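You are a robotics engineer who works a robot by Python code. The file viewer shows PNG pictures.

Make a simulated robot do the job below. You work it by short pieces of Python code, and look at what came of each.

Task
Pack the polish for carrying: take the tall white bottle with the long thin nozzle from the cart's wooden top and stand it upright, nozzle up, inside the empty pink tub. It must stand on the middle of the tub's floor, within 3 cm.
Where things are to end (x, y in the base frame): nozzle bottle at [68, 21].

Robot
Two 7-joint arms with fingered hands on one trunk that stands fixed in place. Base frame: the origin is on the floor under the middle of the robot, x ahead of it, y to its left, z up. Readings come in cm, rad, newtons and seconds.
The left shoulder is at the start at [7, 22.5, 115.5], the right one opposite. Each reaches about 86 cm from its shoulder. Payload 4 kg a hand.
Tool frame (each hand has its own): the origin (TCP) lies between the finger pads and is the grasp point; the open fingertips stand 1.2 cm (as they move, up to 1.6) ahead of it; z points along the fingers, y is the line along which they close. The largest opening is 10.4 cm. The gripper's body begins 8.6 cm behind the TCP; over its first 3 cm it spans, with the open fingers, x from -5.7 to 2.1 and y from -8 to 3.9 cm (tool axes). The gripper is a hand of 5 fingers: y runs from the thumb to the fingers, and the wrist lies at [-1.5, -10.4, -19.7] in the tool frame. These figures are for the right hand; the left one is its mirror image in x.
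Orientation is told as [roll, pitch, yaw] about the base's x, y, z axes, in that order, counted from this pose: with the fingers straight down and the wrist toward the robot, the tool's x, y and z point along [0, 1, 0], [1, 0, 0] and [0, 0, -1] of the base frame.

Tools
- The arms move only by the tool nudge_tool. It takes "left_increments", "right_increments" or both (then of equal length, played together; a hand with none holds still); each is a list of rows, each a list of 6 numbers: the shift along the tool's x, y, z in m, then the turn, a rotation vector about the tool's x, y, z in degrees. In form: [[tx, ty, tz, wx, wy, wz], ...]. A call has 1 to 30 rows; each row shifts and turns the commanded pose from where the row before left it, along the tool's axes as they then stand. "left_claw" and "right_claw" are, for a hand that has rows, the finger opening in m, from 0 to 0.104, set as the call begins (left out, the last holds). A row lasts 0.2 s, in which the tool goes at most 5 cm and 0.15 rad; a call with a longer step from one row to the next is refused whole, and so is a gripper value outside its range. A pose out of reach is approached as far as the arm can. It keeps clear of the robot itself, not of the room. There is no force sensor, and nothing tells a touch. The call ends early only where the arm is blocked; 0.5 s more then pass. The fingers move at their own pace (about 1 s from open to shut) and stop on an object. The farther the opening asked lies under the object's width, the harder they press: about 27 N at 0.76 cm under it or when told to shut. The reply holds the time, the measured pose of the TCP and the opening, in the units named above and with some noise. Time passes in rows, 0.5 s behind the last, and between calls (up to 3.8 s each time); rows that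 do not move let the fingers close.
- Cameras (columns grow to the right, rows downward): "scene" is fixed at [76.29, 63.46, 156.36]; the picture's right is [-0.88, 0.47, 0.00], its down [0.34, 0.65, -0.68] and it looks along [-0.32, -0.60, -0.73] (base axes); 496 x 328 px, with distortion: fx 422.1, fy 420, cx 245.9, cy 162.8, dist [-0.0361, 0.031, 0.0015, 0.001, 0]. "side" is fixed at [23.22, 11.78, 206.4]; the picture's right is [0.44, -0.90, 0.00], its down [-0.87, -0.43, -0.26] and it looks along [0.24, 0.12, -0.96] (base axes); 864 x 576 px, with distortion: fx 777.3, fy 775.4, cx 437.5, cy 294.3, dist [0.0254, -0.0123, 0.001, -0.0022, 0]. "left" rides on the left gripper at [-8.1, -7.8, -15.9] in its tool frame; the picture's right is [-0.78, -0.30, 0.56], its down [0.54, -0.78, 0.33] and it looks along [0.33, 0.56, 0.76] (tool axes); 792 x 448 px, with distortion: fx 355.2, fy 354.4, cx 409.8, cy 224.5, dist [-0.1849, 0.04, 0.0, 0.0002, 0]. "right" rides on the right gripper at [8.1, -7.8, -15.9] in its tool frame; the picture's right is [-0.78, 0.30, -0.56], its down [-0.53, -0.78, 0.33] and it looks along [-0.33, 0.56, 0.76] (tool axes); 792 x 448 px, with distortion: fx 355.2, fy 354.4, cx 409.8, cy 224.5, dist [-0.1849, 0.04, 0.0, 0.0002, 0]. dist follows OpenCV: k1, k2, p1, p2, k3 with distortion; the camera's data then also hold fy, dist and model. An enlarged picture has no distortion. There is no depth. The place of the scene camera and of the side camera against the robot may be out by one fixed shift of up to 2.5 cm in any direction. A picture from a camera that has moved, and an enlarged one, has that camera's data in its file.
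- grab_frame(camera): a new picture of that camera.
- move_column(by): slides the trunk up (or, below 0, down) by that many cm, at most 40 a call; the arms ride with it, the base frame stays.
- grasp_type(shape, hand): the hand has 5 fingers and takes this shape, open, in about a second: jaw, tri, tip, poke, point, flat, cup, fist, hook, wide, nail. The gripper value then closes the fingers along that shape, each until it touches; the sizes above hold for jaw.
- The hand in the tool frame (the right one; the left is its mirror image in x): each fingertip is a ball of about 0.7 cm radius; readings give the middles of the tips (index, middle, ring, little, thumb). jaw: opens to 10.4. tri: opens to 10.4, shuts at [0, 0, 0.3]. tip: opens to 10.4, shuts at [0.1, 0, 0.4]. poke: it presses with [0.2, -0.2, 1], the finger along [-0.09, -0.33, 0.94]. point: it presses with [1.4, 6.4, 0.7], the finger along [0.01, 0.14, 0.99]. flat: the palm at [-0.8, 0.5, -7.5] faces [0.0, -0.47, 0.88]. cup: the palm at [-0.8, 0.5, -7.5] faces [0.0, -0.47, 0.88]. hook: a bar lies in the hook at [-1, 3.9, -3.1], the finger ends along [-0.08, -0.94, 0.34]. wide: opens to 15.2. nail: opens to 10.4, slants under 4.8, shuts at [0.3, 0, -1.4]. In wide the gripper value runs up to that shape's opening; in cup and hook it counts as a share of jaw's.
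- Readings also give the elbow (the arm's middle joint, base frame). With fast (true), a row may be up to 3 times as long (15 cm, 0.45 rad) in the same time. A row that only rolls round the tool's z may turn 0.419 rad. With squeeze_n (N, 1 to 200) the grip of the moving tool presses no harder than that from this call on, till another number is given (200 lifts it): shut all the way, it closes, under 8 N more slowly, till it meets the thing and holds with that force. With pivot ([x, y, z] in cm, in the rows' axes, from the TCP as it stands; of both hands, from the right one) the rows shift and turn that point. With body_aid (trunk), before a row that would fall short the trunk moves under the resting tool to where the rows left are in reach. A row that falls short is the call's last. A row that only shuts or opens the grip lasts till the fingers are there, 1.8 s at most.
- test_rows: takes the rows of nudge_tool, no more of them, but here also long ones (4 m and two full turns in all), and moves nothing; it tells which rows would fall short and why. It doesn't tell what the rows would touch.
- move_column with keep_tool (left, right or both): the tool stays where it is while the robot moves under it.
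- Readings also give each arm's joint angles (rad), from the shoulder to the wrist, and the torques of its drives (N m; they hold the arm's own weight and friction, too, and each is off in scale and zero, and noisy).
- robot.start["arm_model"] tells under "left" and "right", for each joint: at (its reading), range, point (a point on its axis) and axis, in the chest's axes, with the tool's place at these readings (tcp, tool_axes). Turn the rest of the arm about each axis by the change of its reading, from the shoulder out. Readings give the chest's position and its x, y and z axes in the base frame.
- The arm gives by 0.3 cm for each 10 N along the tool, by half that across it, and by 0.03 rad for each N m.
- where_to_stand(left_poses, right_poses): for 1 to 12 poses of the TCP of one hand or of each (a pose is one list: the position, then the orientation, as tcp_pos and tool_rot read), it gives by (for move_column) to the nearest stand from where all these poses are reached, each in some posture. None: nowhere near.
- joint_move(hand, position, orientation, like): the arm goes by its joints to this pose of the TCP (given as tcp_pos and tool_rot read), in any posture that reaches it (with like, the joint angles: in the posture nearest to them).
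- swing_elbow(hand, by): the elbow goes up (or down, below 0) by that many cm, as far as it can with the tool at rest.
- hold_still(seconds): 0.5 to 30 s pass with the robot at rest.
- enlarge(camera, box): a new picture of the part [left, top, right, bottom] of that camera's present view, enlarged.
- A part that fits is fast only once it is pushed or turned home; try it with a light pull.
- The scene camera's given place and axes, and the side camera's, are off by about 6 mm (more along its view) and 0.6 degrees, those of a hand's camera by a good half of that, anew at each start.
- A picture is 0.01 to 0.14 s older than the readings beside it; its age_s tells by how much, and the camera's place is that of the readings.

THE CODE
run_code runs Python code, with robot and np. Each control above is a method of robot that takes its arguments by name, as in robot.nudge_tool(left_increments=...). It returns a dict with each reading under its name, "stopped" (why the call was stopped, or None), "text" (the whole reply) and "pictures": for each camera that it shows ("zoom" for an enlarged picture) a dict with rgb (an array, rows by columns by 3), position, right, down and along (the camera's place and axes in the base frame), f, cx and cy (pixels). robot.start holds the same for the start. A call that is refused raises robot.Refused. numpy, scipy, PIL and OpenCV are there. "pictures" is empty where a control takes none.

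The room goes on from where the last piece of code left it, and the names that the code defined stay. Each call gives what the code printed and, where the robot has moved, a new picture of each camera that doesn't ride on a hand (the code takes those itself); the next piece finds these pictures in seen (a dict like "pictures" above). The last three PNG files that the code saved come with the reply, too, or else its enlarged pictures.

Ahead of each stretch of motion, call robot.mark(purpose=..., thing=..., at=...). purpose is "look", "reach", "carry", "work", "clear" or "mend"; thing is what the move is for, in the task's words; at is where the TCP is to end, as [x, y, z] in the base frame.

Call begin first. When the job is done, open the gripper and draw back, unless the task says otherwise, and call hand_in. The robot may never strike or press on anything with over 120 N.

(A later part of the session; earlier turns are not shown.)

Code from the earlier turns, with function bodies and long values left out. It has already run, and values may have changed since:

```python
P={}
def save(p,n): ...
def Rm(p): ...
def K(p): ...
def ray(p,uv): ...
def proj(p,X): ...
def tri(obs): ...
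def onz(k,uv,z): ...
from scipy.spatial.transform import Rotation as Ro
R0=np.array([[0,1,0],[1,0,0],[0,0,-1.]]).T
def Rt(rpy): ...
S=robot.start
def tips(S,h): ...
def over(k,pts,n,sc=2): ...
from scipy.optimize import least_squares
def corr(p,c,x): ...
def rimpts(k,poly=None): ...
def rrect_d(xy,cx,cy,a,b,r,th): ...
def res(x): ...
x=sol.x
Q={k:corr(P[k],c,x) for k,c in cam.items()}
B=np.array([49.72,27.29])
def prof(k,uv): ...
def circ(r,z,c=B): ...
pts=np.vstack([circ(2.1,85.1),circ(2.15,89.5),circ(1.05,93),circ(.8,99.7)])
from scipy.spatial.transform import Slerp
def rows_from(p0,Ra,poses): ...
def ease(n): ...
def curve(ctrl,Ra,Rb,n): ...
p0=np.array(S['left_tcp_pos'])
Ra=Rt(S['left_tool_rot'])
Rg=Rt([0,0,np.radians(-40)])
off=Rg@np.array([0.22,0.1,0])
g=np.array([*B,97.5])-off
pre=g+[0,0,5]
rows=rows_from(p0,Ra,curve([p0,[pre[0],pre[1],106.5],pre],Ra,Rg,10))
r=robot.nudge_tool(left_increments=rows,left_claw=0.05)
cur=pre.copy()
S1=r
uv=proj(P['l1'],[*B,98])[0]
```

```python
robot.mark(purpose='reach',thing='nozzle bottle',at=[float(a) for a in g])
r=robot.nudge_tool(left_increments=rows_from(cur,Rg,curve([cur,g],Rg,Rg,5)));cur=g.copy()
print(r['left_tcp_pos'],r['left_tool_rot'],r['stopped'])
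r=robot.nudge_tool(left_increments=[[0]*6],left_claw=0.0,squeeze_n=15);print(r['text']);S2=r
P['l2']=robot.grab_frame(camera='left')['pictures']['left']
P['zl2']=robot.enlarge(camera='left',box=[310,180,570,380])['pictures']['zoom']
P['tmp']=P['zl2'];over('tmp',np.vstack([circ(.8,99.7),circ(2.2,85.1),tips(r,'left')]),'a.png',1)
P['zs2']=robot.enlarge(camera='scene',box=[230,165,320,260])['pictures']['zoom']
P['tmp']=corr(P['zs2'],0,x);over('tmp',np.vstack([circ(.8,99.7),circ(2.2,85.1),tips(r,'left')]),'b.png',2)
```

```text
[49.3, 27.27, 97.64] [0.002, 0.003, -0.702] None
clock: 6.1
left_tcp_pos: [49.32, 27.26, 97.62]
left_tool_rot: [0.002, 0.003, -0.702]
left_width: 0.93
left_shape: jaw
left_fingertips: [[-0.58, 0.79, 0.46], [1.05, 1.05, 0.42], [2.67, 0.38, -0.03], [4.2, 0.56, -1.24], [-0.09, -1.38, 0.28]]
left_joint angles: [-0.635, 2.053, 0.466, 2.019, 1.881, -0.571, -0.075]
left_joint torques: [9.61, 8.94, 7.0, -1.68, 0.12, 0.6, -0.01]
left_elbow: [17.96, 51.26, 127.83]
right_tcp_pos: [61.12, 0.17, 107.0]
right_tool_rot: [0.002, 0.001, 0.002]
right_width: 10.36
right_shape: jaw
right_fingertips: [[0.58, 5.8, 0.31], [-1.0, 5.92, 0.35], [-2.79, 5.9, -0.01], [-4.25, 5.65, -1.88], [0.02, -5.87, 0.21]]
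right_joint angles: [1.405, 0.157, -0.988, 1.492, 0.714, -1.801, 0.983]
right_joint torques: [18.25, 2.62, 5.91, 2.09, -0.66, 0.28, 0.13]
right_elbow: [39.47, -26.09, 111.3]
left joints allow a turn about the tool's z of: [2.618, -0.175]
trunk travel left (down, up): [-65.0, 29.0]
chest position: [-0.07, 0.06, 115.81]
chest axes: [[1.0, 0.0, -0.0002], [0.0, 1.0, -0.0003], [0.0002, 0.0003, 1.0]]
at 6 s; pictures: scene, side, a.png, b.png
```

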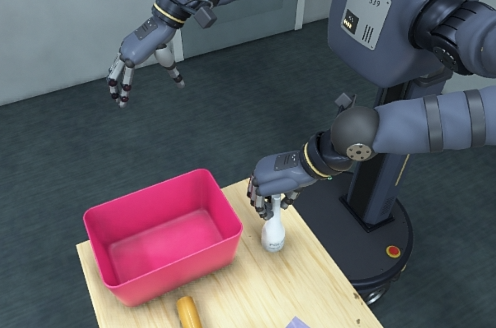

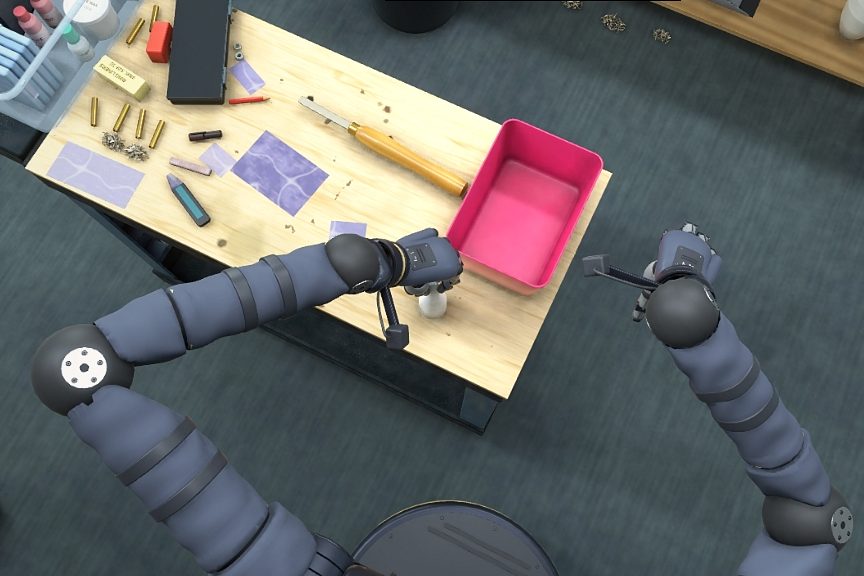

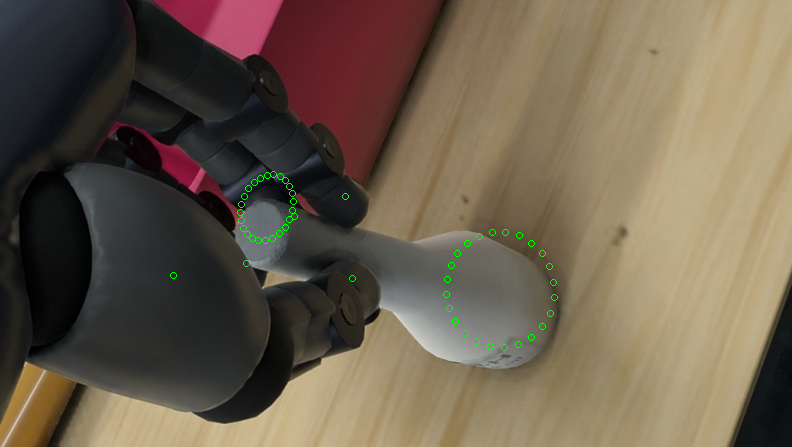

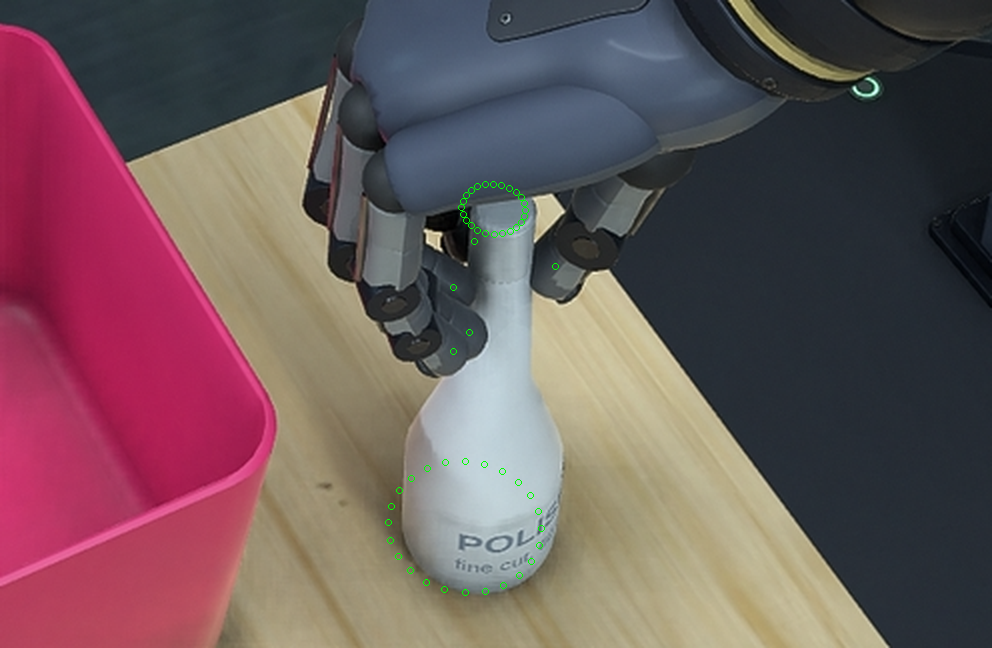

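```python
offb=Rg@np.array([0.42,-0.15,0])
t=np.array([68.05,20.9,97.8])-offb
dirn=(t-g)*[1,1,0];dirn/=np.linalg.norm(dirn)
up=g+[0,0,14]+dirn*2.0
path=curve([cur,g+[0,0,11],up],Rg,Rg,10)
rows=rows_from(cur,Rg,path)
tt=robot.test_rows(left_increments=rows+rows_from(up,Rg,[(t+[0,0,14],Rg),(t,Rg)]));print(tt['text'])
if 'every row is in reach' in tt['text']:
    robot.mark(purpose='carry',thing='nozzle bottle',at=[float(a) for a in t])
    r=robot.nudge_tool(left_increments=rows);cur=up.copy();print(r['text']);S3=r
    P['zl3']=robot.enlarge(camera='left',box=[310,180,570,380])['pictures']['zoom'];save(P['zl3'],'a.png')
    P['zs3']=robot.enlarge(camera='scene',box=[215,115,320,225])['pictures']['zoom']
    c=np.array(r['left_tcp_pos'])+offb
    P['tmp']=corr(P['zs3'],0,x);over('tmp',np.vstack([circ(.8,c[2]+2.1,c),circ(2.2,c[2]-12.5,c),tips(r,'left')]),'b.png',2)
```

```text
every row is in reach
left fingertips at the last pose, as now bent (base frame): [[68.0, 19.5, 97.5], [69.2, 20.7, 97.5], [69.8, 22.3, 97.9], [70.9, 23.3, 99.1], [66.7, 21.4, 97.7]]
clock: 8.5
left_tcp_pos: [51.31, 26.59, 111.58]
left_tool_rot: [0.004, 0.003, -0.702]
left_width: 0.0
left_shape: jaw
left_fingertips: [[-0.78, 0.31, 0.36], [1.07, 0.24, 0.37], [2.67, 0.38, -0.03], [4.23, 0.54, -1.23], [0.09, -0.24, 0.22]]
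left_joint angles: [-0.485, 2.138, 0.658, 1.838, 2.173, -0.892, -0.169]
left_joint torques: [9.86, 8.5, 6.56, -2.52, 0.08, 0.8, 0.0]
left_elbow: [16.9, 49.58, 131.67]
right_tcp_pos: [61.12, 0.17, 107.01]
right_tool_rot: [0.002, 0.001, 0.002]
right_width: 10.36
right_shape: jaw
right_fingertips: [[0.58, 5.8, 0.31], [-1.0, 5.92, 0.35], [-2.79, 5.9, -0.01], [-4.25, 5.65, -1.88], [0.02, -5.87, 0.21]]
right_joint angles: [1.405, 0.157, -0.988, 1.492, 0.714, -1.801, 0.983]
right_joint torques: [18.35, 2.69, 6.0, 2.17, -0.63, 0.27, 0.15]
right_elbow: [39.47, -26.09, 111.3]
left joints allow a turn about the tool's z of: [1.92, -2.269]
trunk travel left (down, up): [-65.0, 29.0]
chest position: [-0.08, 0.05, 115.81]
chest axes: [[1.0, 0.0, -0.0002], [0.0, 1.0, -0.0002], [0.0002, 0.0002, 1.0]]
at 9 s; pictures: scene, side, a.png, b.png
```

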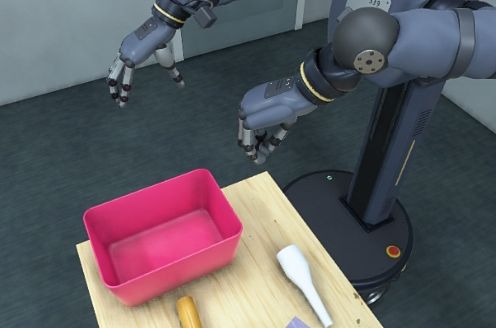

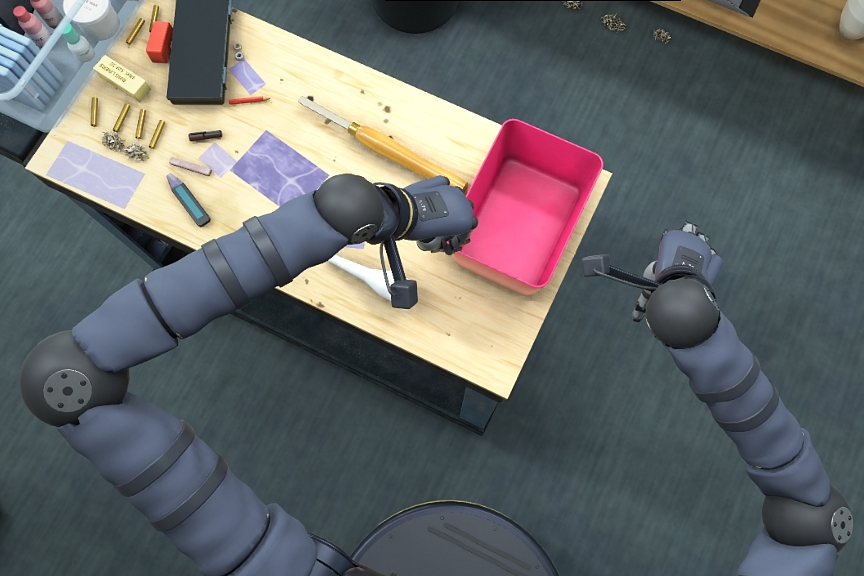

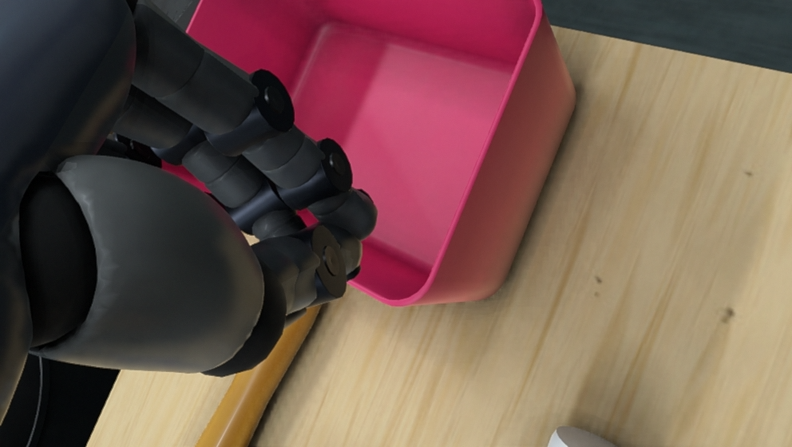

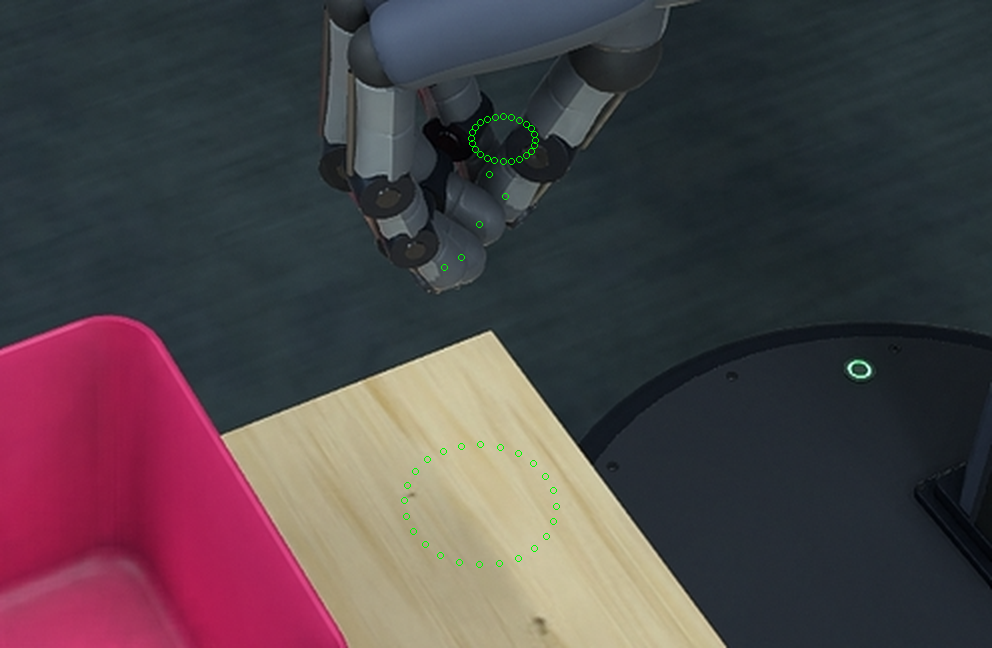

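```python
P['zs4']=robot.enlarge(camera='scene',box=[255,232,365,328])['pictures']['zoom'];save(P['zs4'],'a.png')
P['zd4']=robot.enlarge(camera='side',box=[300,220,450,330])['pictures']['zoom'];save(P['zd4'],'b.png')
rr=robot.grab_frame(camera='left');P['l4']=rr['pictures']['left'];save(P['l4'],'c.png');print(rr['text'])
```

```text
taken
at 9 s; pictures: a.png, b.png, c.png
```

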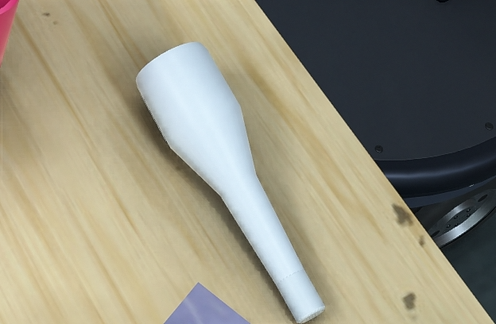

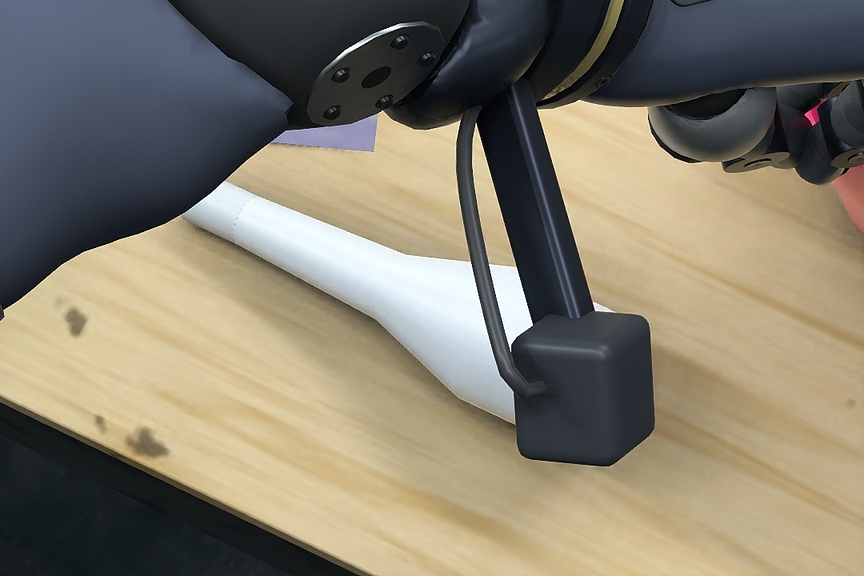

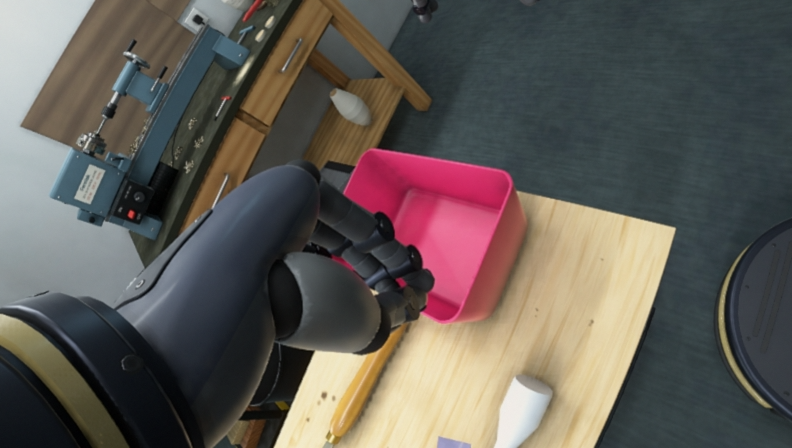

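```python
P['zs5']=robot.enlarge(camera='scene',box=[255,232,365,328])['pictures']['zoom']
print(np.abs(P['zs5']['rgb'].astype(float)-P['zs4']['rgb']).mean())
P['zl4']=robot.enlarge(camera='left',box=[470,350,600,448])['pictures']['zoom']
Q['zs5']=corr(P['zs5'],0,x);Q['zd4']=corr(P['zd4'],1,x);Q['zl4']=P['zl4']
PH=np.array([0,0.2,4.5,8.0,12.5,14.8]);PR=np.array([2.05,2.2,2.2,1.08,0.85,0.82])
def rad(h): return np.interp(h,PH,PR)
def axis(az,el): return np.array([np.cos(az)*np.cos(el),np.sin(az)*np.cos(el),np.sin(el)])
def bpts(b,a,hs=(0,4.5,8,12.5,14.8),n=20):
    u=np.cross(a,[0.3,0.1,1]);u/=np.linalg.norm(u);v=np.cross(a,u);an=np.linspace(0,2*np.pi,n,endpoint=False)
    return np.vstack([b+a*h+rad(h)*(np.outer(np.cos(an),u)+np.outer(np.sin(an),v)) for h in hs])
def sil_d(p,uv,b,a):
    o,d=ray(p,uv);ts=(b+a*7-o)@d+np.linspace(-9,9,721);X=o+np.outer(ts,d)-b;h=X@a;rho=np.linalg.norm(X-np.outer(h,a),axis=1)
    return np.min(np.maximum(rho-rad(h),np.maximum(-h,h-14.8)))
SIL={'zs5':[(136,80),(150,112),(168,146),(218,193),(255,252),(290,313),(312,317),(322,303),(290,240),(255,174),(240,108),(220,72),(190,42),(160,54)],
'zd4':[(230,182),(252,194),(330,224),(407,255),(515,267),(190,221),(235,243),(305,280),(375,318),(455,396),(512,423)]}
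def f(z): return [sil_d(Q[k],uv,z[:3],axis(z[3],z[4])) for k,L in SIL.items() for uv in L]
s=least_squares(f,[48,31,87.2,np.pi/2,0],diff_step=1e-4);print(s.x,np.degrees(s.x[3:]),s.fun)
b0=s.x[:3];a0=axis(*s.x[3:])
for k,n,sc in(('zs5','a.png',2),('zd4','b.png',1),('zl4','c.png',1)):
    P['tmp']=Q[k];over('tmp',bpts(b0,a0),n,sc)
print('torques',S2['left_joint torques'],S1['left_joint torques'])
```

```text
0.7997768153458118
[48.94 31.56 87.65  1.54 -0.13] [88.15 -7.61] [-0.09 -0.    0.02 -0.16 -0.03  0.02  0.09 -0.02  0.06 -0.12 -0.03  0.01 -0.04 -0.04 -0.01 -0.06  0.01 -0.11 -0.01 -0.02 -0.02 -0.04 -0.16 -0.04
 -0.05]
torques [9.61, 8.94, 7.0, -1.68, 0.12, 0.6, -0.01] [9.33, 9.31, 7.39, -1.85, 0.18, 0.64, -0.02]
at 9 s; pictures: a.png, b.png, c.png
```

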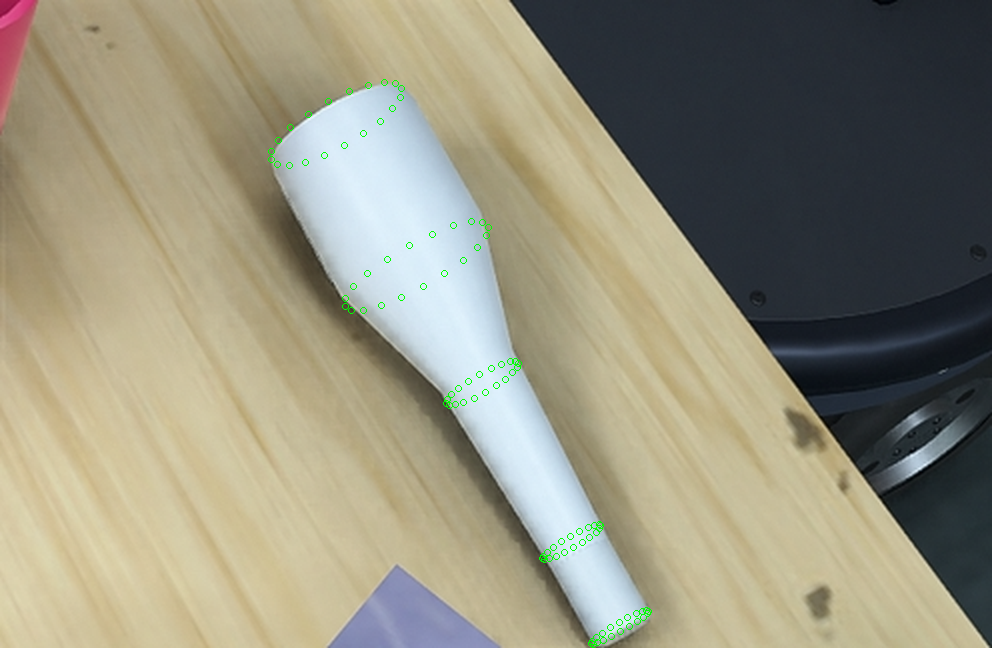

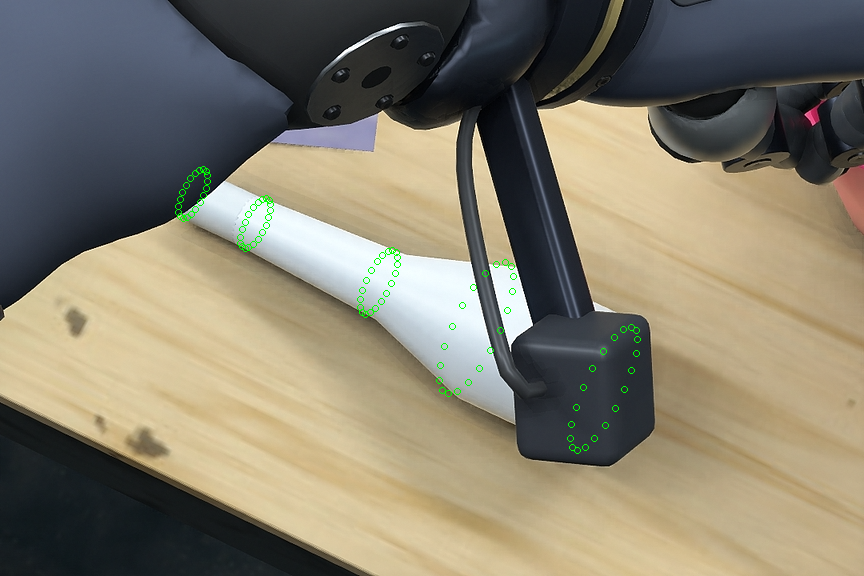

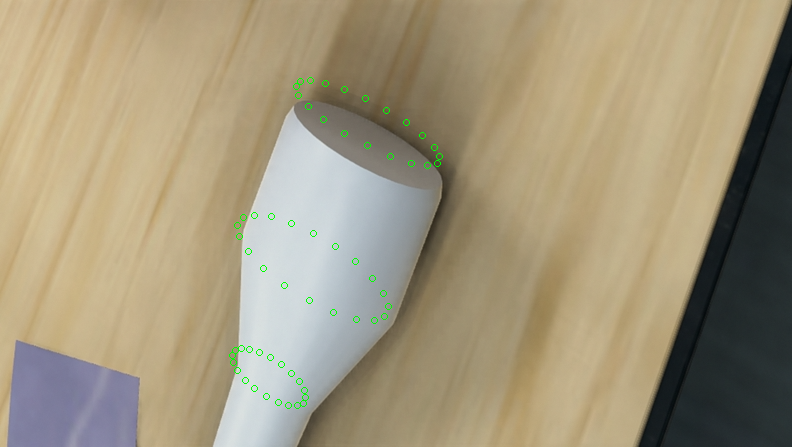

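```python
SIL['zl4']=[(294,106),(268,170),(244,232),(241,300),(238,368),(216,440),(300,440),(312,413),(352,368),(394,321),(420,255),(442,190),(400,138),(350,112)]
el=-np.arctan2(2.2-0.82,10.3)
def f(z): 
    a=axis(z[3],el);b=z[:3]
    return [sil_d(Q[k],uv,b,a)/(0.1) for k,L in SIL.items() for uv in L]+[((b+4.5*a)[2]-2.2*np.cos(el)-85)/0.05]
s=least_squares(f,[48.9,31.7,87.7,np.pi/2],diff_step=1e-4);print(s.x,np.degrees(s.x[3:]),s.fun)
b0=s.x[:3];a0=axis(s.x[3],el)
# where the cap sat in the failed pinch
Q['zl2']=P['zl2'];o,d=ray(P['zl2'],(261,231));X=o+d*(99.8-o[2])/d[2]
print('cap in tool',Rt(S2['left_tool_rot']).T@(X-S2['left_tcp_pos']))
def rpy(R): return Ro.from_matrix(R@R0.T).as_euler('xyz')
def frame(a,yhint,th):
    # tool frame in which the bottle axis a is (sin th,0,-cos th)
    y=np.array(yhint,float);y-=a*(y@a);y/=np.linalg.norm(y)
    at=np.array([np.sin(th),0,-np.cos(th)]);yt=np.array([0,1.,0])
    return np.c_[a,y,np.cross(a,y)]@np.c_[at,yt,np.cross(at,yt)].T
th1=np.radians(75);Rp=frame(a0,[1,0,0],th1);print(Rp,rpy(Rp))
nt=np.array([np.cos(th1),0,np.sin(th1)]);gp=b0+3.0*a0-0.25*Rp@nt;print(gp)
Z=np.array([0,0,1.])
def ydir(psi): return [np.cos(np.radians(psi)),np.sin(np.radians(psi)),0]
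for psi in(-30,-45,-60,-75,-90):
    Rs=frame(Z,ydir(psi),th1);st=np.array([50,37,88.1])
    W=[(gp-6*Rp[:,2],Rp),(gp,Rp),(gp+[0,0,6],Rp),(st+[0,0,6],Rs),(st,Rs),(st-5*Rs[:,2],Rs)]
    print(psi,robot.test_rows(left_increments=rows_from(cur,Rg,W))['text'].split('\nleft fingertips')[0])
for psi in(0,30,45,60,75,90):
    R2=frame(Z,ydir(psi),np.radians(-25))
    W=[(np.array([50,37,103]),R2),(np.array([50,37,88.6]),R2),(np.array([50,37,103]),R2),(np.array([68.5,21,103]),R2),(np.array([68.5,21,88.8]),R2)]
    print(psi,robot.test_rows(left_increments=rows_from(cur,Rg,W))['text'].split('\nleft fingertips')[0])
```

```text
[48.81 31.77 87.68  1.53] [87.76] [ 1.32  1.32  1.43 -1.16  0.36  0.74 -0.85 -0.8  -0.22 -2.8  -1.53 -1.22  0.65  1.08  0.21 -0.3   0.48 -1.14  0.83 -0.47 -0.63 -1.07 -3.01 -1.38
 -1.59 -1.64 -1.36 -1.39 -1.8  -1.81 -2.18  2.13  1.7   1.15  1.27  1.29  0.5  -2.55 -2.94 -1.93]
cap in tool [ 0.55 -0.24 -2.18]
[[ 0.04  1.   -0.01]
 [ 0.92 -0.04 -0.38]
 [-0.38  0.01 -0.92]] [-0.39 -0.01 -0.04]
[48.92 34.78 87.53]
-30 left hand would fall short: row 5, 6 (row 5: joint 1, 2 at its end (1 is at the shoulder); short by 2.4 cm and 0.0 rad; another posture of the arm reaches the last pose; with body_aid the robot looks for a place from which the rows are in reach)
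-45 left hand would fall short: row 5, 6 (row 5: joint 1, 2 at its end (1 is at the shoulder); short by 0.4 cm and 0.0 rad; another posture of the arm reaches the last pose; with body_aid the robot looks for a place from which the rows are in reach)
-60 every row is in reach
-75 every row is in reach
-90 every row is in reach
0 left hand would fall short: row 5 (row 5: joint 1, 2 at its end (1 is at the shoulder); short by 1.9 cm and 0.0 rad; another posture of the arm reaches the last pose; with body_aid the robot looks for a place from which the rows are in reach)
30 left hand would fall short: row 5 (row 5: joint 1, 2 at its end (1 is at the shoulder); short by 2.0 cm and 0.0 rad; another posture of the arm reaches the last pose; with body_aid the robot looks for a place from which the rows are in reach)
45 left hand would fall short: row 5 (row 5: joint 1, 2 at its end (1 is at the shoulder); short by 5.4 cm and 0.0 rad; another posture of the arm reaches the last pose; with body_aid the robot looks for a place from which the rows are in reach)
60 left hand would fall short: row 5 (row 5: joint 1, 2 at its end (1 is at the shoulder); short by 14.2 cm and 0.0 rad; another posture of the arm reaches the last pose; with body_aid the robot looks for a place from which the rows are in reach)
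75 left hand would fall short: row 4, 5 (row 4: joint 1, 2 at its end (1 is at the shoulder); short by 3.7 cm and 0.0 rad; another posture of the arm reaches the last pose; with body_aid the robot looks for a place from which the rows are in reach)
90 left hand would fall short: row 4, 5 (row 4: joint 1, 2 at its end (1 is at the shoulder); short by 7.3 cm and 0.0 rad; another posture of the arm reaches the last pose; with body_aid the robot looks for a place from which the rows are in reach)
at 9 s; pictures: scene, side
```

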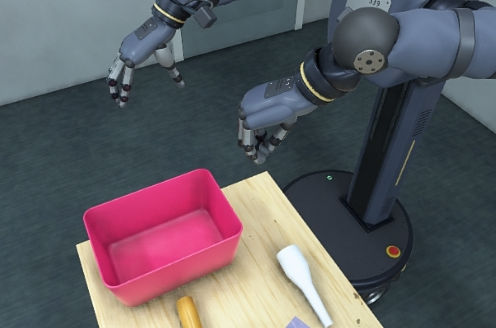

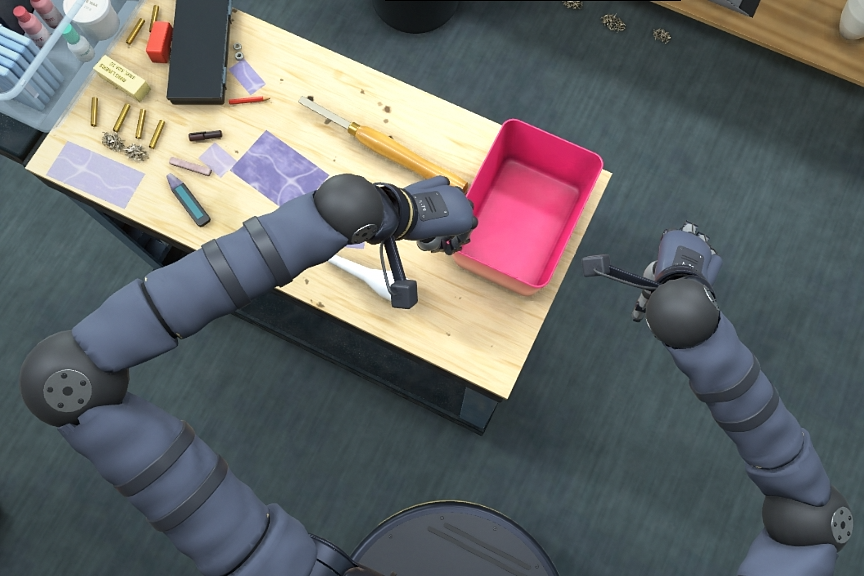

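```python
AM=S['arm_model']['left'];AP=np.array(AM['point']);AA=np.array(AM['axis']);AA/=np.linalg.norm(AA,axis=1)[:,None];AQ=np.array(AM['at']);RG=np.array(AM['range'])
def fk(q,cz=115.8):
    R=np.eye(3);t=np.zeros(3);pts=[]
    for i in range(7):
        pts.append(R@AP[i]+t)
        Ri=Ro.from_rotvec(AA[i]*(q[i]-AQ[i])).as_matrix();t=R@(AP[i]-Ri@AP[i])+t;R=R@Ri
    c=np.array([0,0,cz])
    return R@np.array(AM['tcp'])+t+c,R@np.array(AM['tool_axes']).T,np.array(pts)+c
print(fk(S3['left_joint angles'])[:2])
rng=np.random.default_rng(0)
def ik(p,R,q0,cz=115.8,w=0.05):
    def f(q):
        a,b,_=fk(q,cz);return np.r_[(a-p),20*Ro.from_matrix(b.T@R).as_rotvec(),w*((q-RG.mean(1))/(RG[:,1]-RG[:,0])*2)**3]
    s=least_squares(f,np.clip(q0,RG[:,0]+1e-3,RG[:,1]-1e-3),bounds=(RG[:,0],RG[:,1]),max_nfev=60)
    return s.x,np.linalg.norm(s.fun[:6])
def best(p,R,cz=115.8,n=6):
    out=[]
    for i in range(n):
        q,e=ik(p,R,np.array([0.3,1.0,0,1.5,0,-0.5,0])+rng.normal(size=7)*0.7*(i>0),cz)
        if e<0.1 and not any(np.abs(q-o).max()<0.3 for o in out): out.append(q)
    return out
for cz in (115.8,130):
  print('cz',cz)
  for nm,p,R in [('pick',gp,Rp),('stand-60',np.array([50,37,88.1]),frame(Z,ydir(-60),th1)),('stand-80',np.array([50,37,88.1]),frame(Z,ydir(-80),th1)),
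    ('g2 45',np.array([50,37,88.6]),frame(Z,ydir(45),np.radians(-25))),('tub 70',np.array([68.5,21,88.8]),frame(Z,ydir(70),np.radians(-25))),('tub 90',np.array([68.5,21,88.8]),frame(Z,ydir(90),np.radians(-25)))]:
    for q in best(p,R,cz,4): print(nm,q,'elbow',fk(q,cz)[2][3],'wrist',fk(q,cz)[2][5])
```

```text
(array([ 51.19,  26.54, 111.62]), array([[ 0.65,  0.76,  0.  ],
       [ 0.76, -0.65,  0.  ],
       [ 0.  , -0.  , -1.  ]]))
cz 115.8
pick [-0.    1.07  0.03  1.92  1.27 -1.03  0.37] elbow [  8.97  51.52 100.14] wrist [ 38.74  44.15 105.12]
pick [ 0.16  1.39 -0.37  1.92  1.43 -0.7   0.46] elbow [  9.9   54.81 109.57] wrist [ 38.74  44.14 105.12]
stand-60 [-0.41  1.2  -0.17  2.17 -0.69 -0.49  0.33] elbow [  3.89  53.14 103.84] wrist [28.6  36.71 94.65]
stand-60 [-0.17  1.39 -0.53  2.17 -0.83 -0.63  0.61] elbow [  7.53  54.75 108.63] wrist [28.6  36.71 94.65]
stand-60 [ 0.17  1.45 -0.91  2.17 -0.86 -0.7   0.7 ] elbow [  9.16  55.04 110.49] wrist [28.6  36.71 94.65]
stand-80 [-0.58  1.15  0.13  2.   -0.16  0.14 -0.25] elbow [  1.37  52.72 103.69] wrist [29.8  44.05 94.65]
stand-80 [-0.61  1.24  0.1   2.    0.5   0.16 -0.87] elbow [  2.53  53.72 105.97] wrist [29.8  44.05 94.65]
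stand-80 [-0.29  0.45  0.45  2.    1.51 -0.83 -2.34] elbow [ 0.36 37.57 87.15] wrist [29.8  44.05 94.65]
g2 45 [ 0.    0.92  0.02  2.17  0.51 -1.36  1.38] elbow [ 9.04 48.78 95.89] wrist [ 35.76  36.46 105.85]
g2 45 [ 0.43  1.41 -0.7   2.17  0.59 -1.07  1.87] elbow [ 11.14  54.84 110.46] wrist [ 35.76  36.46 105.85]
g2 45 [ 0.05  0.57  0.2   2.17  0.38 -1.52  1.04] elbow [10.44 40.5  88.31] wrist [ 35.76  36.46 105.85]
tub 70 [ 0.74  0.15 -0.44  1.46 -0.25 -1.69  1.62] elbow [30.4  26.5  92.83] wrist [ 55.83  14.49 106.05]
tub 90 [ 0.79 -0.05 -0.32  1.26 -0.56 -1.8   1.8 ] elbow [31.81 20.19 94.1 ] wrist [ 58.82  10.55 106.05]
cz 130
pick [-0.03  0.93 -0.2   1.68  1.21 -0.75  0.15] elbow [  8.42  48.79 110.05] wrist [ 38.74  44.15 105.11]
pick [ 0.24  0.    0.71  1.68  0.54 -1.57 -0.55] elbow [16.24 23.83 98.3 ] wrist [ 38.74  44.15 105.11]
pick [ 0.4   1.25 -0.93  1.68  1.37 -0.38  0.35] elbow [ 12.71  53.27 119.42] wrist [ 38.74  44.15 105.12]
stand-60 [-0.36  0.55 -0.03  1.76 -0.36  0.01 -0.55] elbow [ -1.18  39.66 102.97] wrist [28.61 36.71 94.65]
stand-60 [ 0.1   1.12 -1.    1.76 -1.31 -0.68  0.95] elbow [  9.71  51.49 114.39] wrist [28.6  36.71 94.64]
stand-60 [ 1.21 -0.21  2.46  1.76  0.15 -1.83  2.39] elbow [ 36.94  16.99 117.15] wrist [28.6  36.72 94.64]
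stand-80 [-0.24  1.   -0.4   1.61  0.32  0.38 -0.92] elbow [  4.44  49.84 111.63] wrist [29.8  44.05 94.65]
stand-80 [-0.33  0.76 -0.07  1.61  2.59 -0.41  2.9 ] elbow [  1.16  45.11 106.63] wrist [29.8  44.05 94.64]
stand-80 [-0.2   0.2   0.47  1.61 -1.52  0.95  0.25] elbow [ 2.3  30.01 98.16] wrist [29.8  44.04 94.65]
g2 45 [-0.13  0.71 -0.08  1.92  0.25 -1.02  1.32] elbow [  5.6   43.81 104.79] wrist [ 35.76  36.46 105.85]
g2 45 [ 0.15  1.15 -0.67  1.92  0.23 -0.9   1.91] elbow [ 10.72  52.02 115.64] wrist [ 35.76  36.46 105.85]
tub 70 [ 0.61  0.14 -0.5   1.21 -0.3  -1.36  1.81] elbow [ 27.1   26.16 104.04] wrist [ 55.83  14.49 106.05]
tub 90 [ 0.69 -0.03 -0.41  0.98 -0.51 -1.51  2.07] elbow [ 29.49  20.8  105.86] wrist [ 58.82  10.55 106.05]
tub 90 [ 1.33  0.23 -1.99  0.98 -2.26  1.37 -0.36] elbow [ 38.37  28.23 121.37] wrist [ 58.81  10.55 106.05]
at 9 s; pictures: none, as the robot has not moved
```

```python
pre1=gp-8*Rp[:,2]
qa=np.array(S3['left_joint angles'])
qb,e=ik(pre1,Rp,[0,1.07,0.03,1.92,1.27,-1.03,0.37]);print(pre1,qb,e,fk(qb)[2][3])
for u in np.linspace(0,1,9):
    p,R,pts=fk(qa+(qb-qa)*u);print(p,rpy(R),'elbow',pts[3],'cam',p+R@[-8.5,-8.5,-16.9])
```

```text
[49.   37.86 94.91] [-0.01  1.35  0.08  1.9   1.55 -0.97  0.36] 1.7122507388332737e-05 [  8.9   54.72 108.78]
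[ 51.19  26.54 111.62] [ 0.   0.  -0.7] elbow [ 17.12  49.65 131.68] cam [ 39.21  25.49 128.52]
[ 51.01  30.48 110.6 ] [-0.02 -0.02 -0.58] elbow [ 15.06  51.41 129.61] cam [ 39.21  28.54 127.55]
[ 50.6   33.82 109.13] [-0.06 -0.03 -0.47] elbow [ 13.22  52.88 127.2 ] cam [ 39.15  31.26 126.23]
[ 50.09  36.47 107.25] [-0.1  -0.04 -0.37] elbow [ 11.64  54.03 124.51] cam [ 39.08  33.56 124.59]
[ 49.58  38.37 105.03] [-0.16 -0.04 -0.28] elbow [ 10.37  54.85 121.59] cam [ 39.07  35.39 122.66]
[ 49.15  39.47 102.57] [-0.21 -0.04 -0.2 ] elbow [  9.44  55.34 118.48] cam [ 39.16  36.67 120.53]
[48.89 39.74 99.98] [-0.27 -0.03 -0.13] elbow [  8.88  55.48 115.27] cam [ 39.4   37.36 118.27]
[48.84 39.2  97.39] [-0.33 -0.02 -0.08] elbow [  8.7   55.27 112.01] cam [ 39.8   37.42 115.97]
[49.   37.86 94.91] [-0.39 -0.01 -0.04] elbow [  8.9   54.72 108.78] cam [ 40.36  36.84 113.74]
at 9 s; pictures: none, as the robot has not moved
```

```python
fl=lambda v:[float(a) for a in v]
robot.mark(purpose='mend',thing='nozzle bottle',at=fl(gp))
r=robot.grasp_type(shape='tri',hand='left');print(r['left_fingertips'],r['left_width'])
r=robot.joint_move(hand='left',position=fl(pre1),orientation=fl(rpy(Rp)),like=fl(qb));print(r['text']);S4=r;cur=pre1.copy()
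P['l5']=robot.grab_frame(camera='left')['pictures']['left'];save(P['l5'],'b.png')
P['zl5']=robot.enlarge(camera='left',box=[300,190,600,420])['pictures']['zoom']
P['tmp']=P['zl5'];over('tmp',np.vstack([bpts(b0,a0),tips(r,'left')]),'a.png',1)
```

```text
[[-0.81, 5.5, 0.44], [0.97, 5.69, 0.4], [2.39, -0.8, -5.27], [3.56, -0.86, -5.87], [-0.16, -5.31, 0.33]] 9.83
clock: 11.5
left_tcp_pos: [49.15, 37.84, 94.75]
left_tool_rot: [-0.394, -0.009, -0.038]
left_width: 9.91
left_shape: tri
left_fingertips: [[-0.89, 5.93, 0.25], [0.95, 5.86, 0.36], [2.48, -0.76, -5.47], [3.67, -0.8, -6.22], [-0.02, -5.88, 0.18]]
left_joint angles: [-0.007, 1.351, 0.084, 1.906, 1.543, -0.979, 0.367]
left_joint torques: [7.36, 14.6, 7.49, 2.16, 0.11, 0.9, 0.05]
left_elbow: [9.15, 54.72, 108.48]
right_tcp_pos: [61.1, 0.17, 107.02]
right_tool_rot: [0.002, 0.001, 0.002]
right_width: 10.36
right_shape: jaw
right_fingertips: [[0.58, 5.8, 0.31], [-1.0, 5.92, 0.35], [-2.79, 5.9, -0.01], [-4.25, 5.65, -1.88], [0.02, -5.87, 0.21]]
right_joint angles: [1.412, 0.155, -0.986, 1.491, 0.717, -1.805, 0.981]
right_joint torques: [17.7, 3.06, 5.88, 2.32, -0.69, 0.29, 0.15]
right_elbow: [39.47, -26.09, 111.3]
trunk travel left (down, up): [-65.0, 29.0]
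chest position: [-0.01, 0.06, 115.49]
chest axes: [[1.0, -0.0001, 0.0], [0.0001, 1.0, -0.0001], [0.0, 0.0001, 1.0]]
at 11 s; pictures: scene, side, b.png, a.png
```

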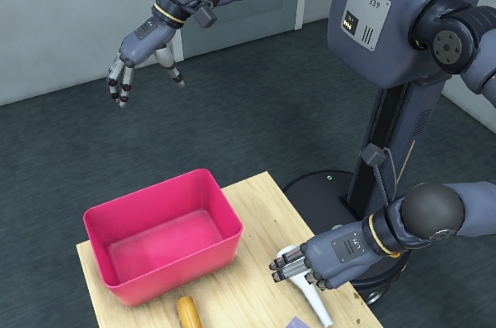

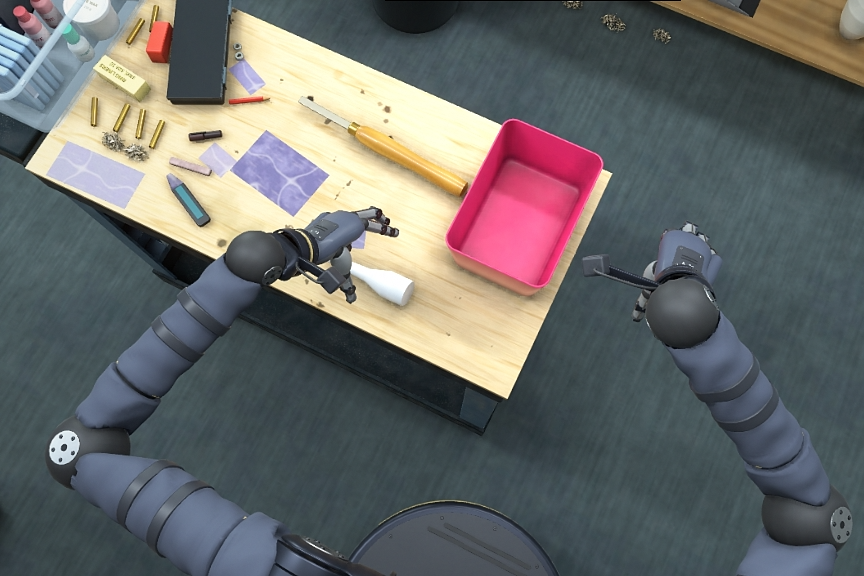

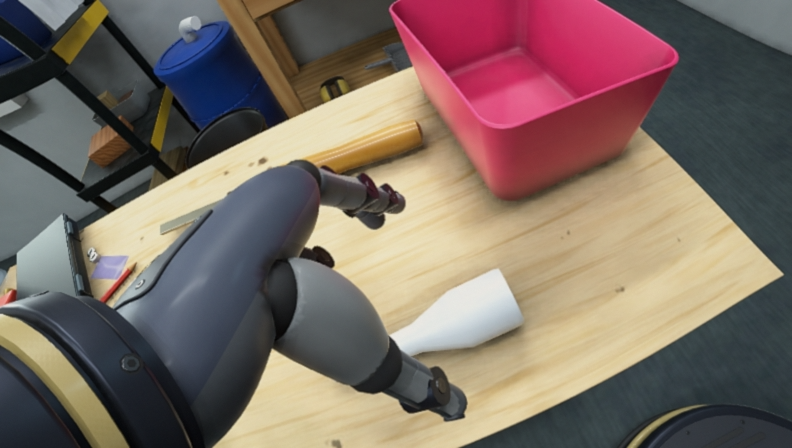

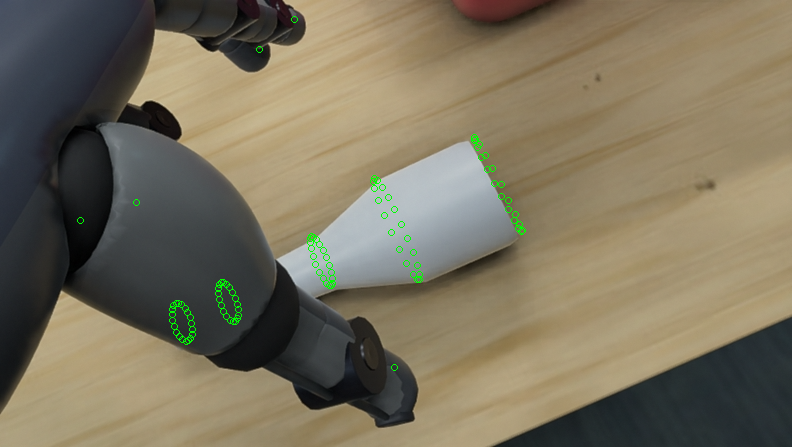

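```python
gp=b0+3.0*a0+np.array([0,0.1,0])
robot.mark(purpose='mend',thing='nozzle bottle',at=fl(gp))
m=np.array(S4['left_tcp_pos']);Rmeas=Rt(S4['left_tool_rot'])
r=robot.nudge_tool(left_increments=rows_from(cur,Rp,curve([cur,gp],Rp,Rp,7)),left_claw=0.07,squeeze_n=200);cur=gp.copy()
print(gp,r['left_tcp_pos'],r['left_tool_rot'],r['left_fingertips'],r['stopped'],r['left_joint torques'])
if np.linalg.norm(np.array(r['left_tcp_pos'])-gp)<0.5:
    r=robot.nudge_tool(left_increments=[[0]*6],left_claw=0.0);print(r['text'])
S5=r
P['zl6']=robot.enlarge(camera='left',box=[280,150,580,400])['pictures']['zoom']
P['tmp']=P['zl6'];over('tmp',np.vstack([bpts(b0,a0),tips(r,'left')]),'a.png',1)
P['zs6']=robot.enlarge(camera='scene',box=[255,232,365,328])['pictures']['zoom']
P['tmp']=corr(P['zs6'],0,x);over('tmp',np.vstack([bpts(b0,a0),tips(r,'left')]),'b.png',2)
P['zd6']=robot.enlarge(camera='side',box=[320,230,440,330])['pictures']['zoom']
P['tmp']=corr(P['zd6'],1,x);over('tmp',np.vstack([bpts(b0,a0),tips(r,'left')]),'c.png',1)
```

```text
[48.92 34.85 87.28] [48.9, 34.78, 87.31] [-0.394, -0.009, -0.038] [[-0.78, 4.31, 0.43], [0.92, 4.2, 0.37], [2.55, -0.65, -5.49], [3.62, -0.81, -6.09], [-0.04, -4.29, 0.34]] None [7.51, 12.58, 7.04, 2.84, 0.04, 0.77, 0.01]
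clock: 14.9
left_tcp_pos: [48.89, 34.8, 87.3]
left_tool_rot: [-0.394, -0.009, -0.039]
left_width: 3.8
left_shape: tri
left_fingertips: [[-0.81, 2.51, 0.43], [0.82, 2.52, 0.46], [2.47, -0.75, -5.56], [3.73, -0.77, -6.23], [0.01, -2.85, 0.35]]
left_joint angles: [0.007, 1.225, -0.093, 1.925, 1.342, -0.874, 0.414]
left_joint torques: [7.05, 12.64, 7.36, 3.15, 0.07, 0.9, 0.0]
left_elbow: [9.35, 53.35, 103.83]
right_tcp_pos: [61.12, 0.17, 107.01]
right_tool_rot: [0.002, 0.001, 0.002]
right_width: 10.36
right_shape: jaw
right_fingertips: [[0.58, 5.8, 0.31], [-1.0, 5.92, 0.35], [-2.79, 5.9, -0.01], [-4.25, 5.65, -1.88], [0.02, -5.87, 0.21]]
right_joint angles: [1.412, 0.155, -0.986, 1.491, 0.717, -1.805, 0.981]
right_joint torques: [18.18, 2.55, 6.03, 2.27, -0.68, 0.24, 0.14]
right_elbow: [39.47, -26.09, 111.3]
left joints allow a turn about the tool's z of: [3.142, -2.618]
trunk travel left (down, up): [-65.0, 29.0]
chest position: [0.0, 0.07, 115.49]
chest axes: [[1.0, 0.0, -0.0002], [0.0, 1.0, -0.0002], [0.0002, 0.0002, 1.0]]
at 15 s; pictures: scene, side, a.png, b.png, c.png
```

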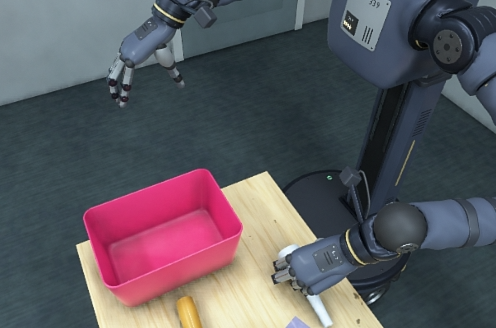

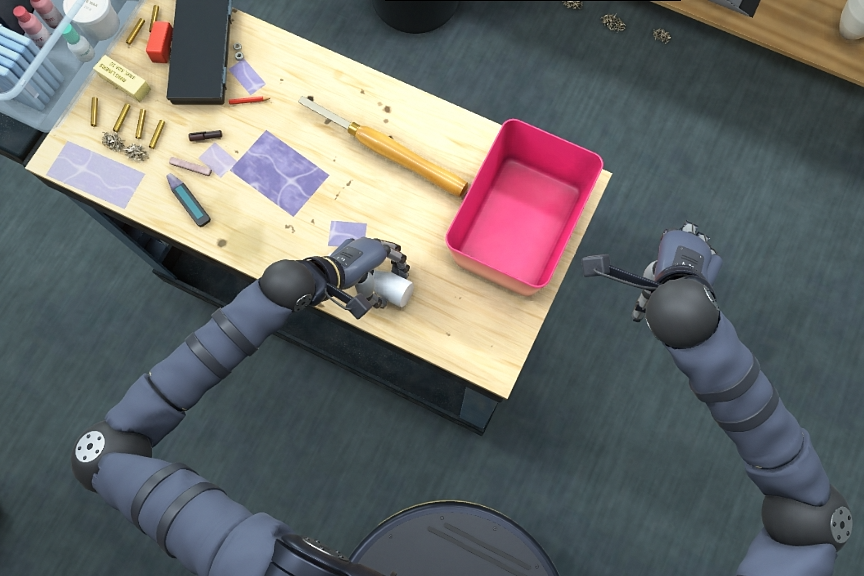

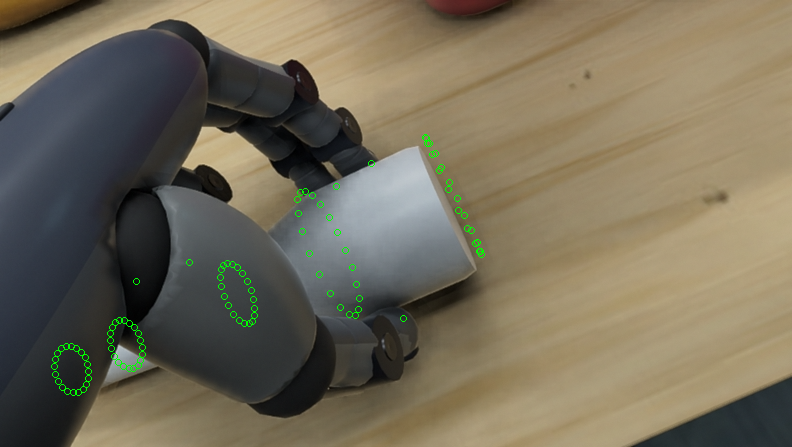

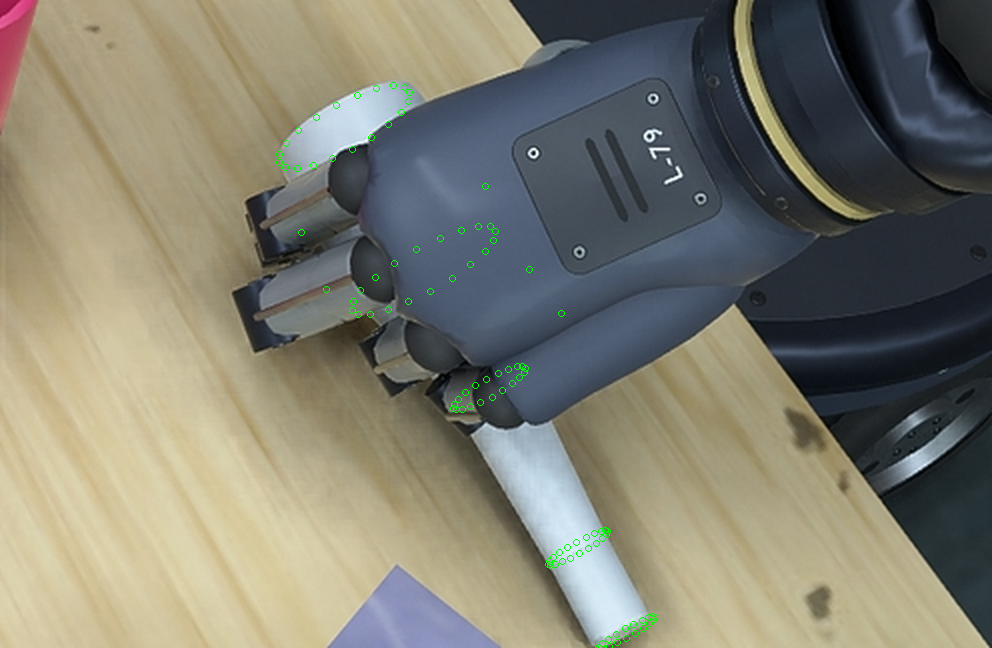

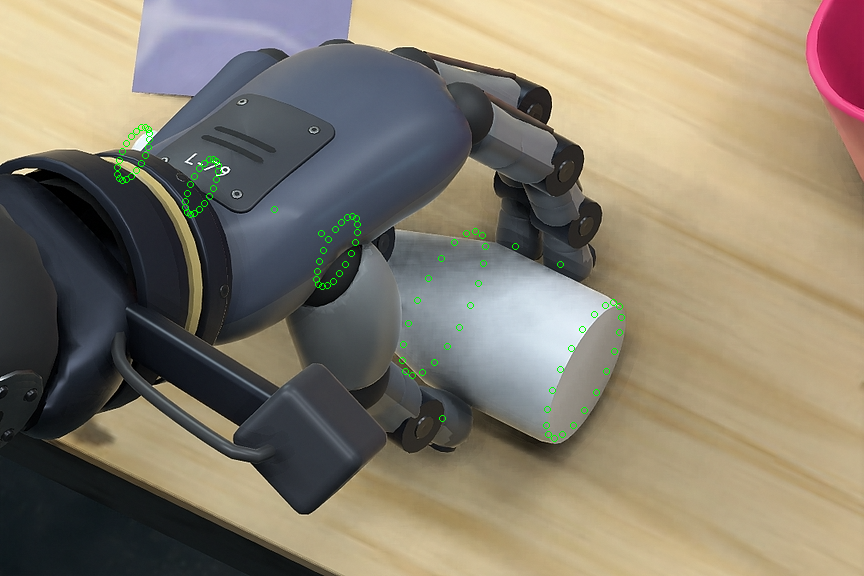

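```python
robot.mark(purpose='mend',thing='nozzle bottle',at=[50,37,88.1])
nx=cur+[0,0,3]
r=robot.nudge_tool(left_increments=rows_from(cur,Rp,curve([cur,nx],Rp,Rp,5)));cur=nx;S6=r
print(r['left_tcp_pos'],r['left_tool_rot'],r['left_width'],r['left_fingertips'],r['stopped'],r['left_joint torques'])
b1=b0+[0,0,3]
P['zl7']=robot.enlarge(camera='left',box=[280,150,580,400])['pictures']['zoom']
P['tmp']=P['zl7'];over('tmp',np.vstack([bpts(b1,a0),tips(r,'left')]),'a.png',1)
P['zs7']=robot.enlarge(camera='scene',box=[255,232,365,328])['pictures']['zoom']
P['tmp']=corr(P['zs7'],0,x);over('tmp',np.vstack([bpts(b1,a0),tips(r,'left')]),'b.png',2)
P['zd7']=robot.enlarge(camera='side',box=[320,230,440,330])['pictures']['zoom']
P['tmp']=corr(P['zd7'],1,x);over('tmp',np.vstack([bpts(b1,a0),tips(r,'left')]),'c.png',1)
```

```text
[48.83, 34.97, 90.23] [-0.394, -0.009, -0.038] 3.25 [[-0.99, 2.41, 0.38], [0.84, 2.36, 0.43], [2.46, -0.6, -6.43], [3.77, -0.49, -6.98], [0.0, -2.68, 0.31]] None [8.15, 13.11, 7.76, 2.41, 0.17, 0.95, -0.05]
at 16 s; pictures: scene, side, a.png, b.png, c.png
```

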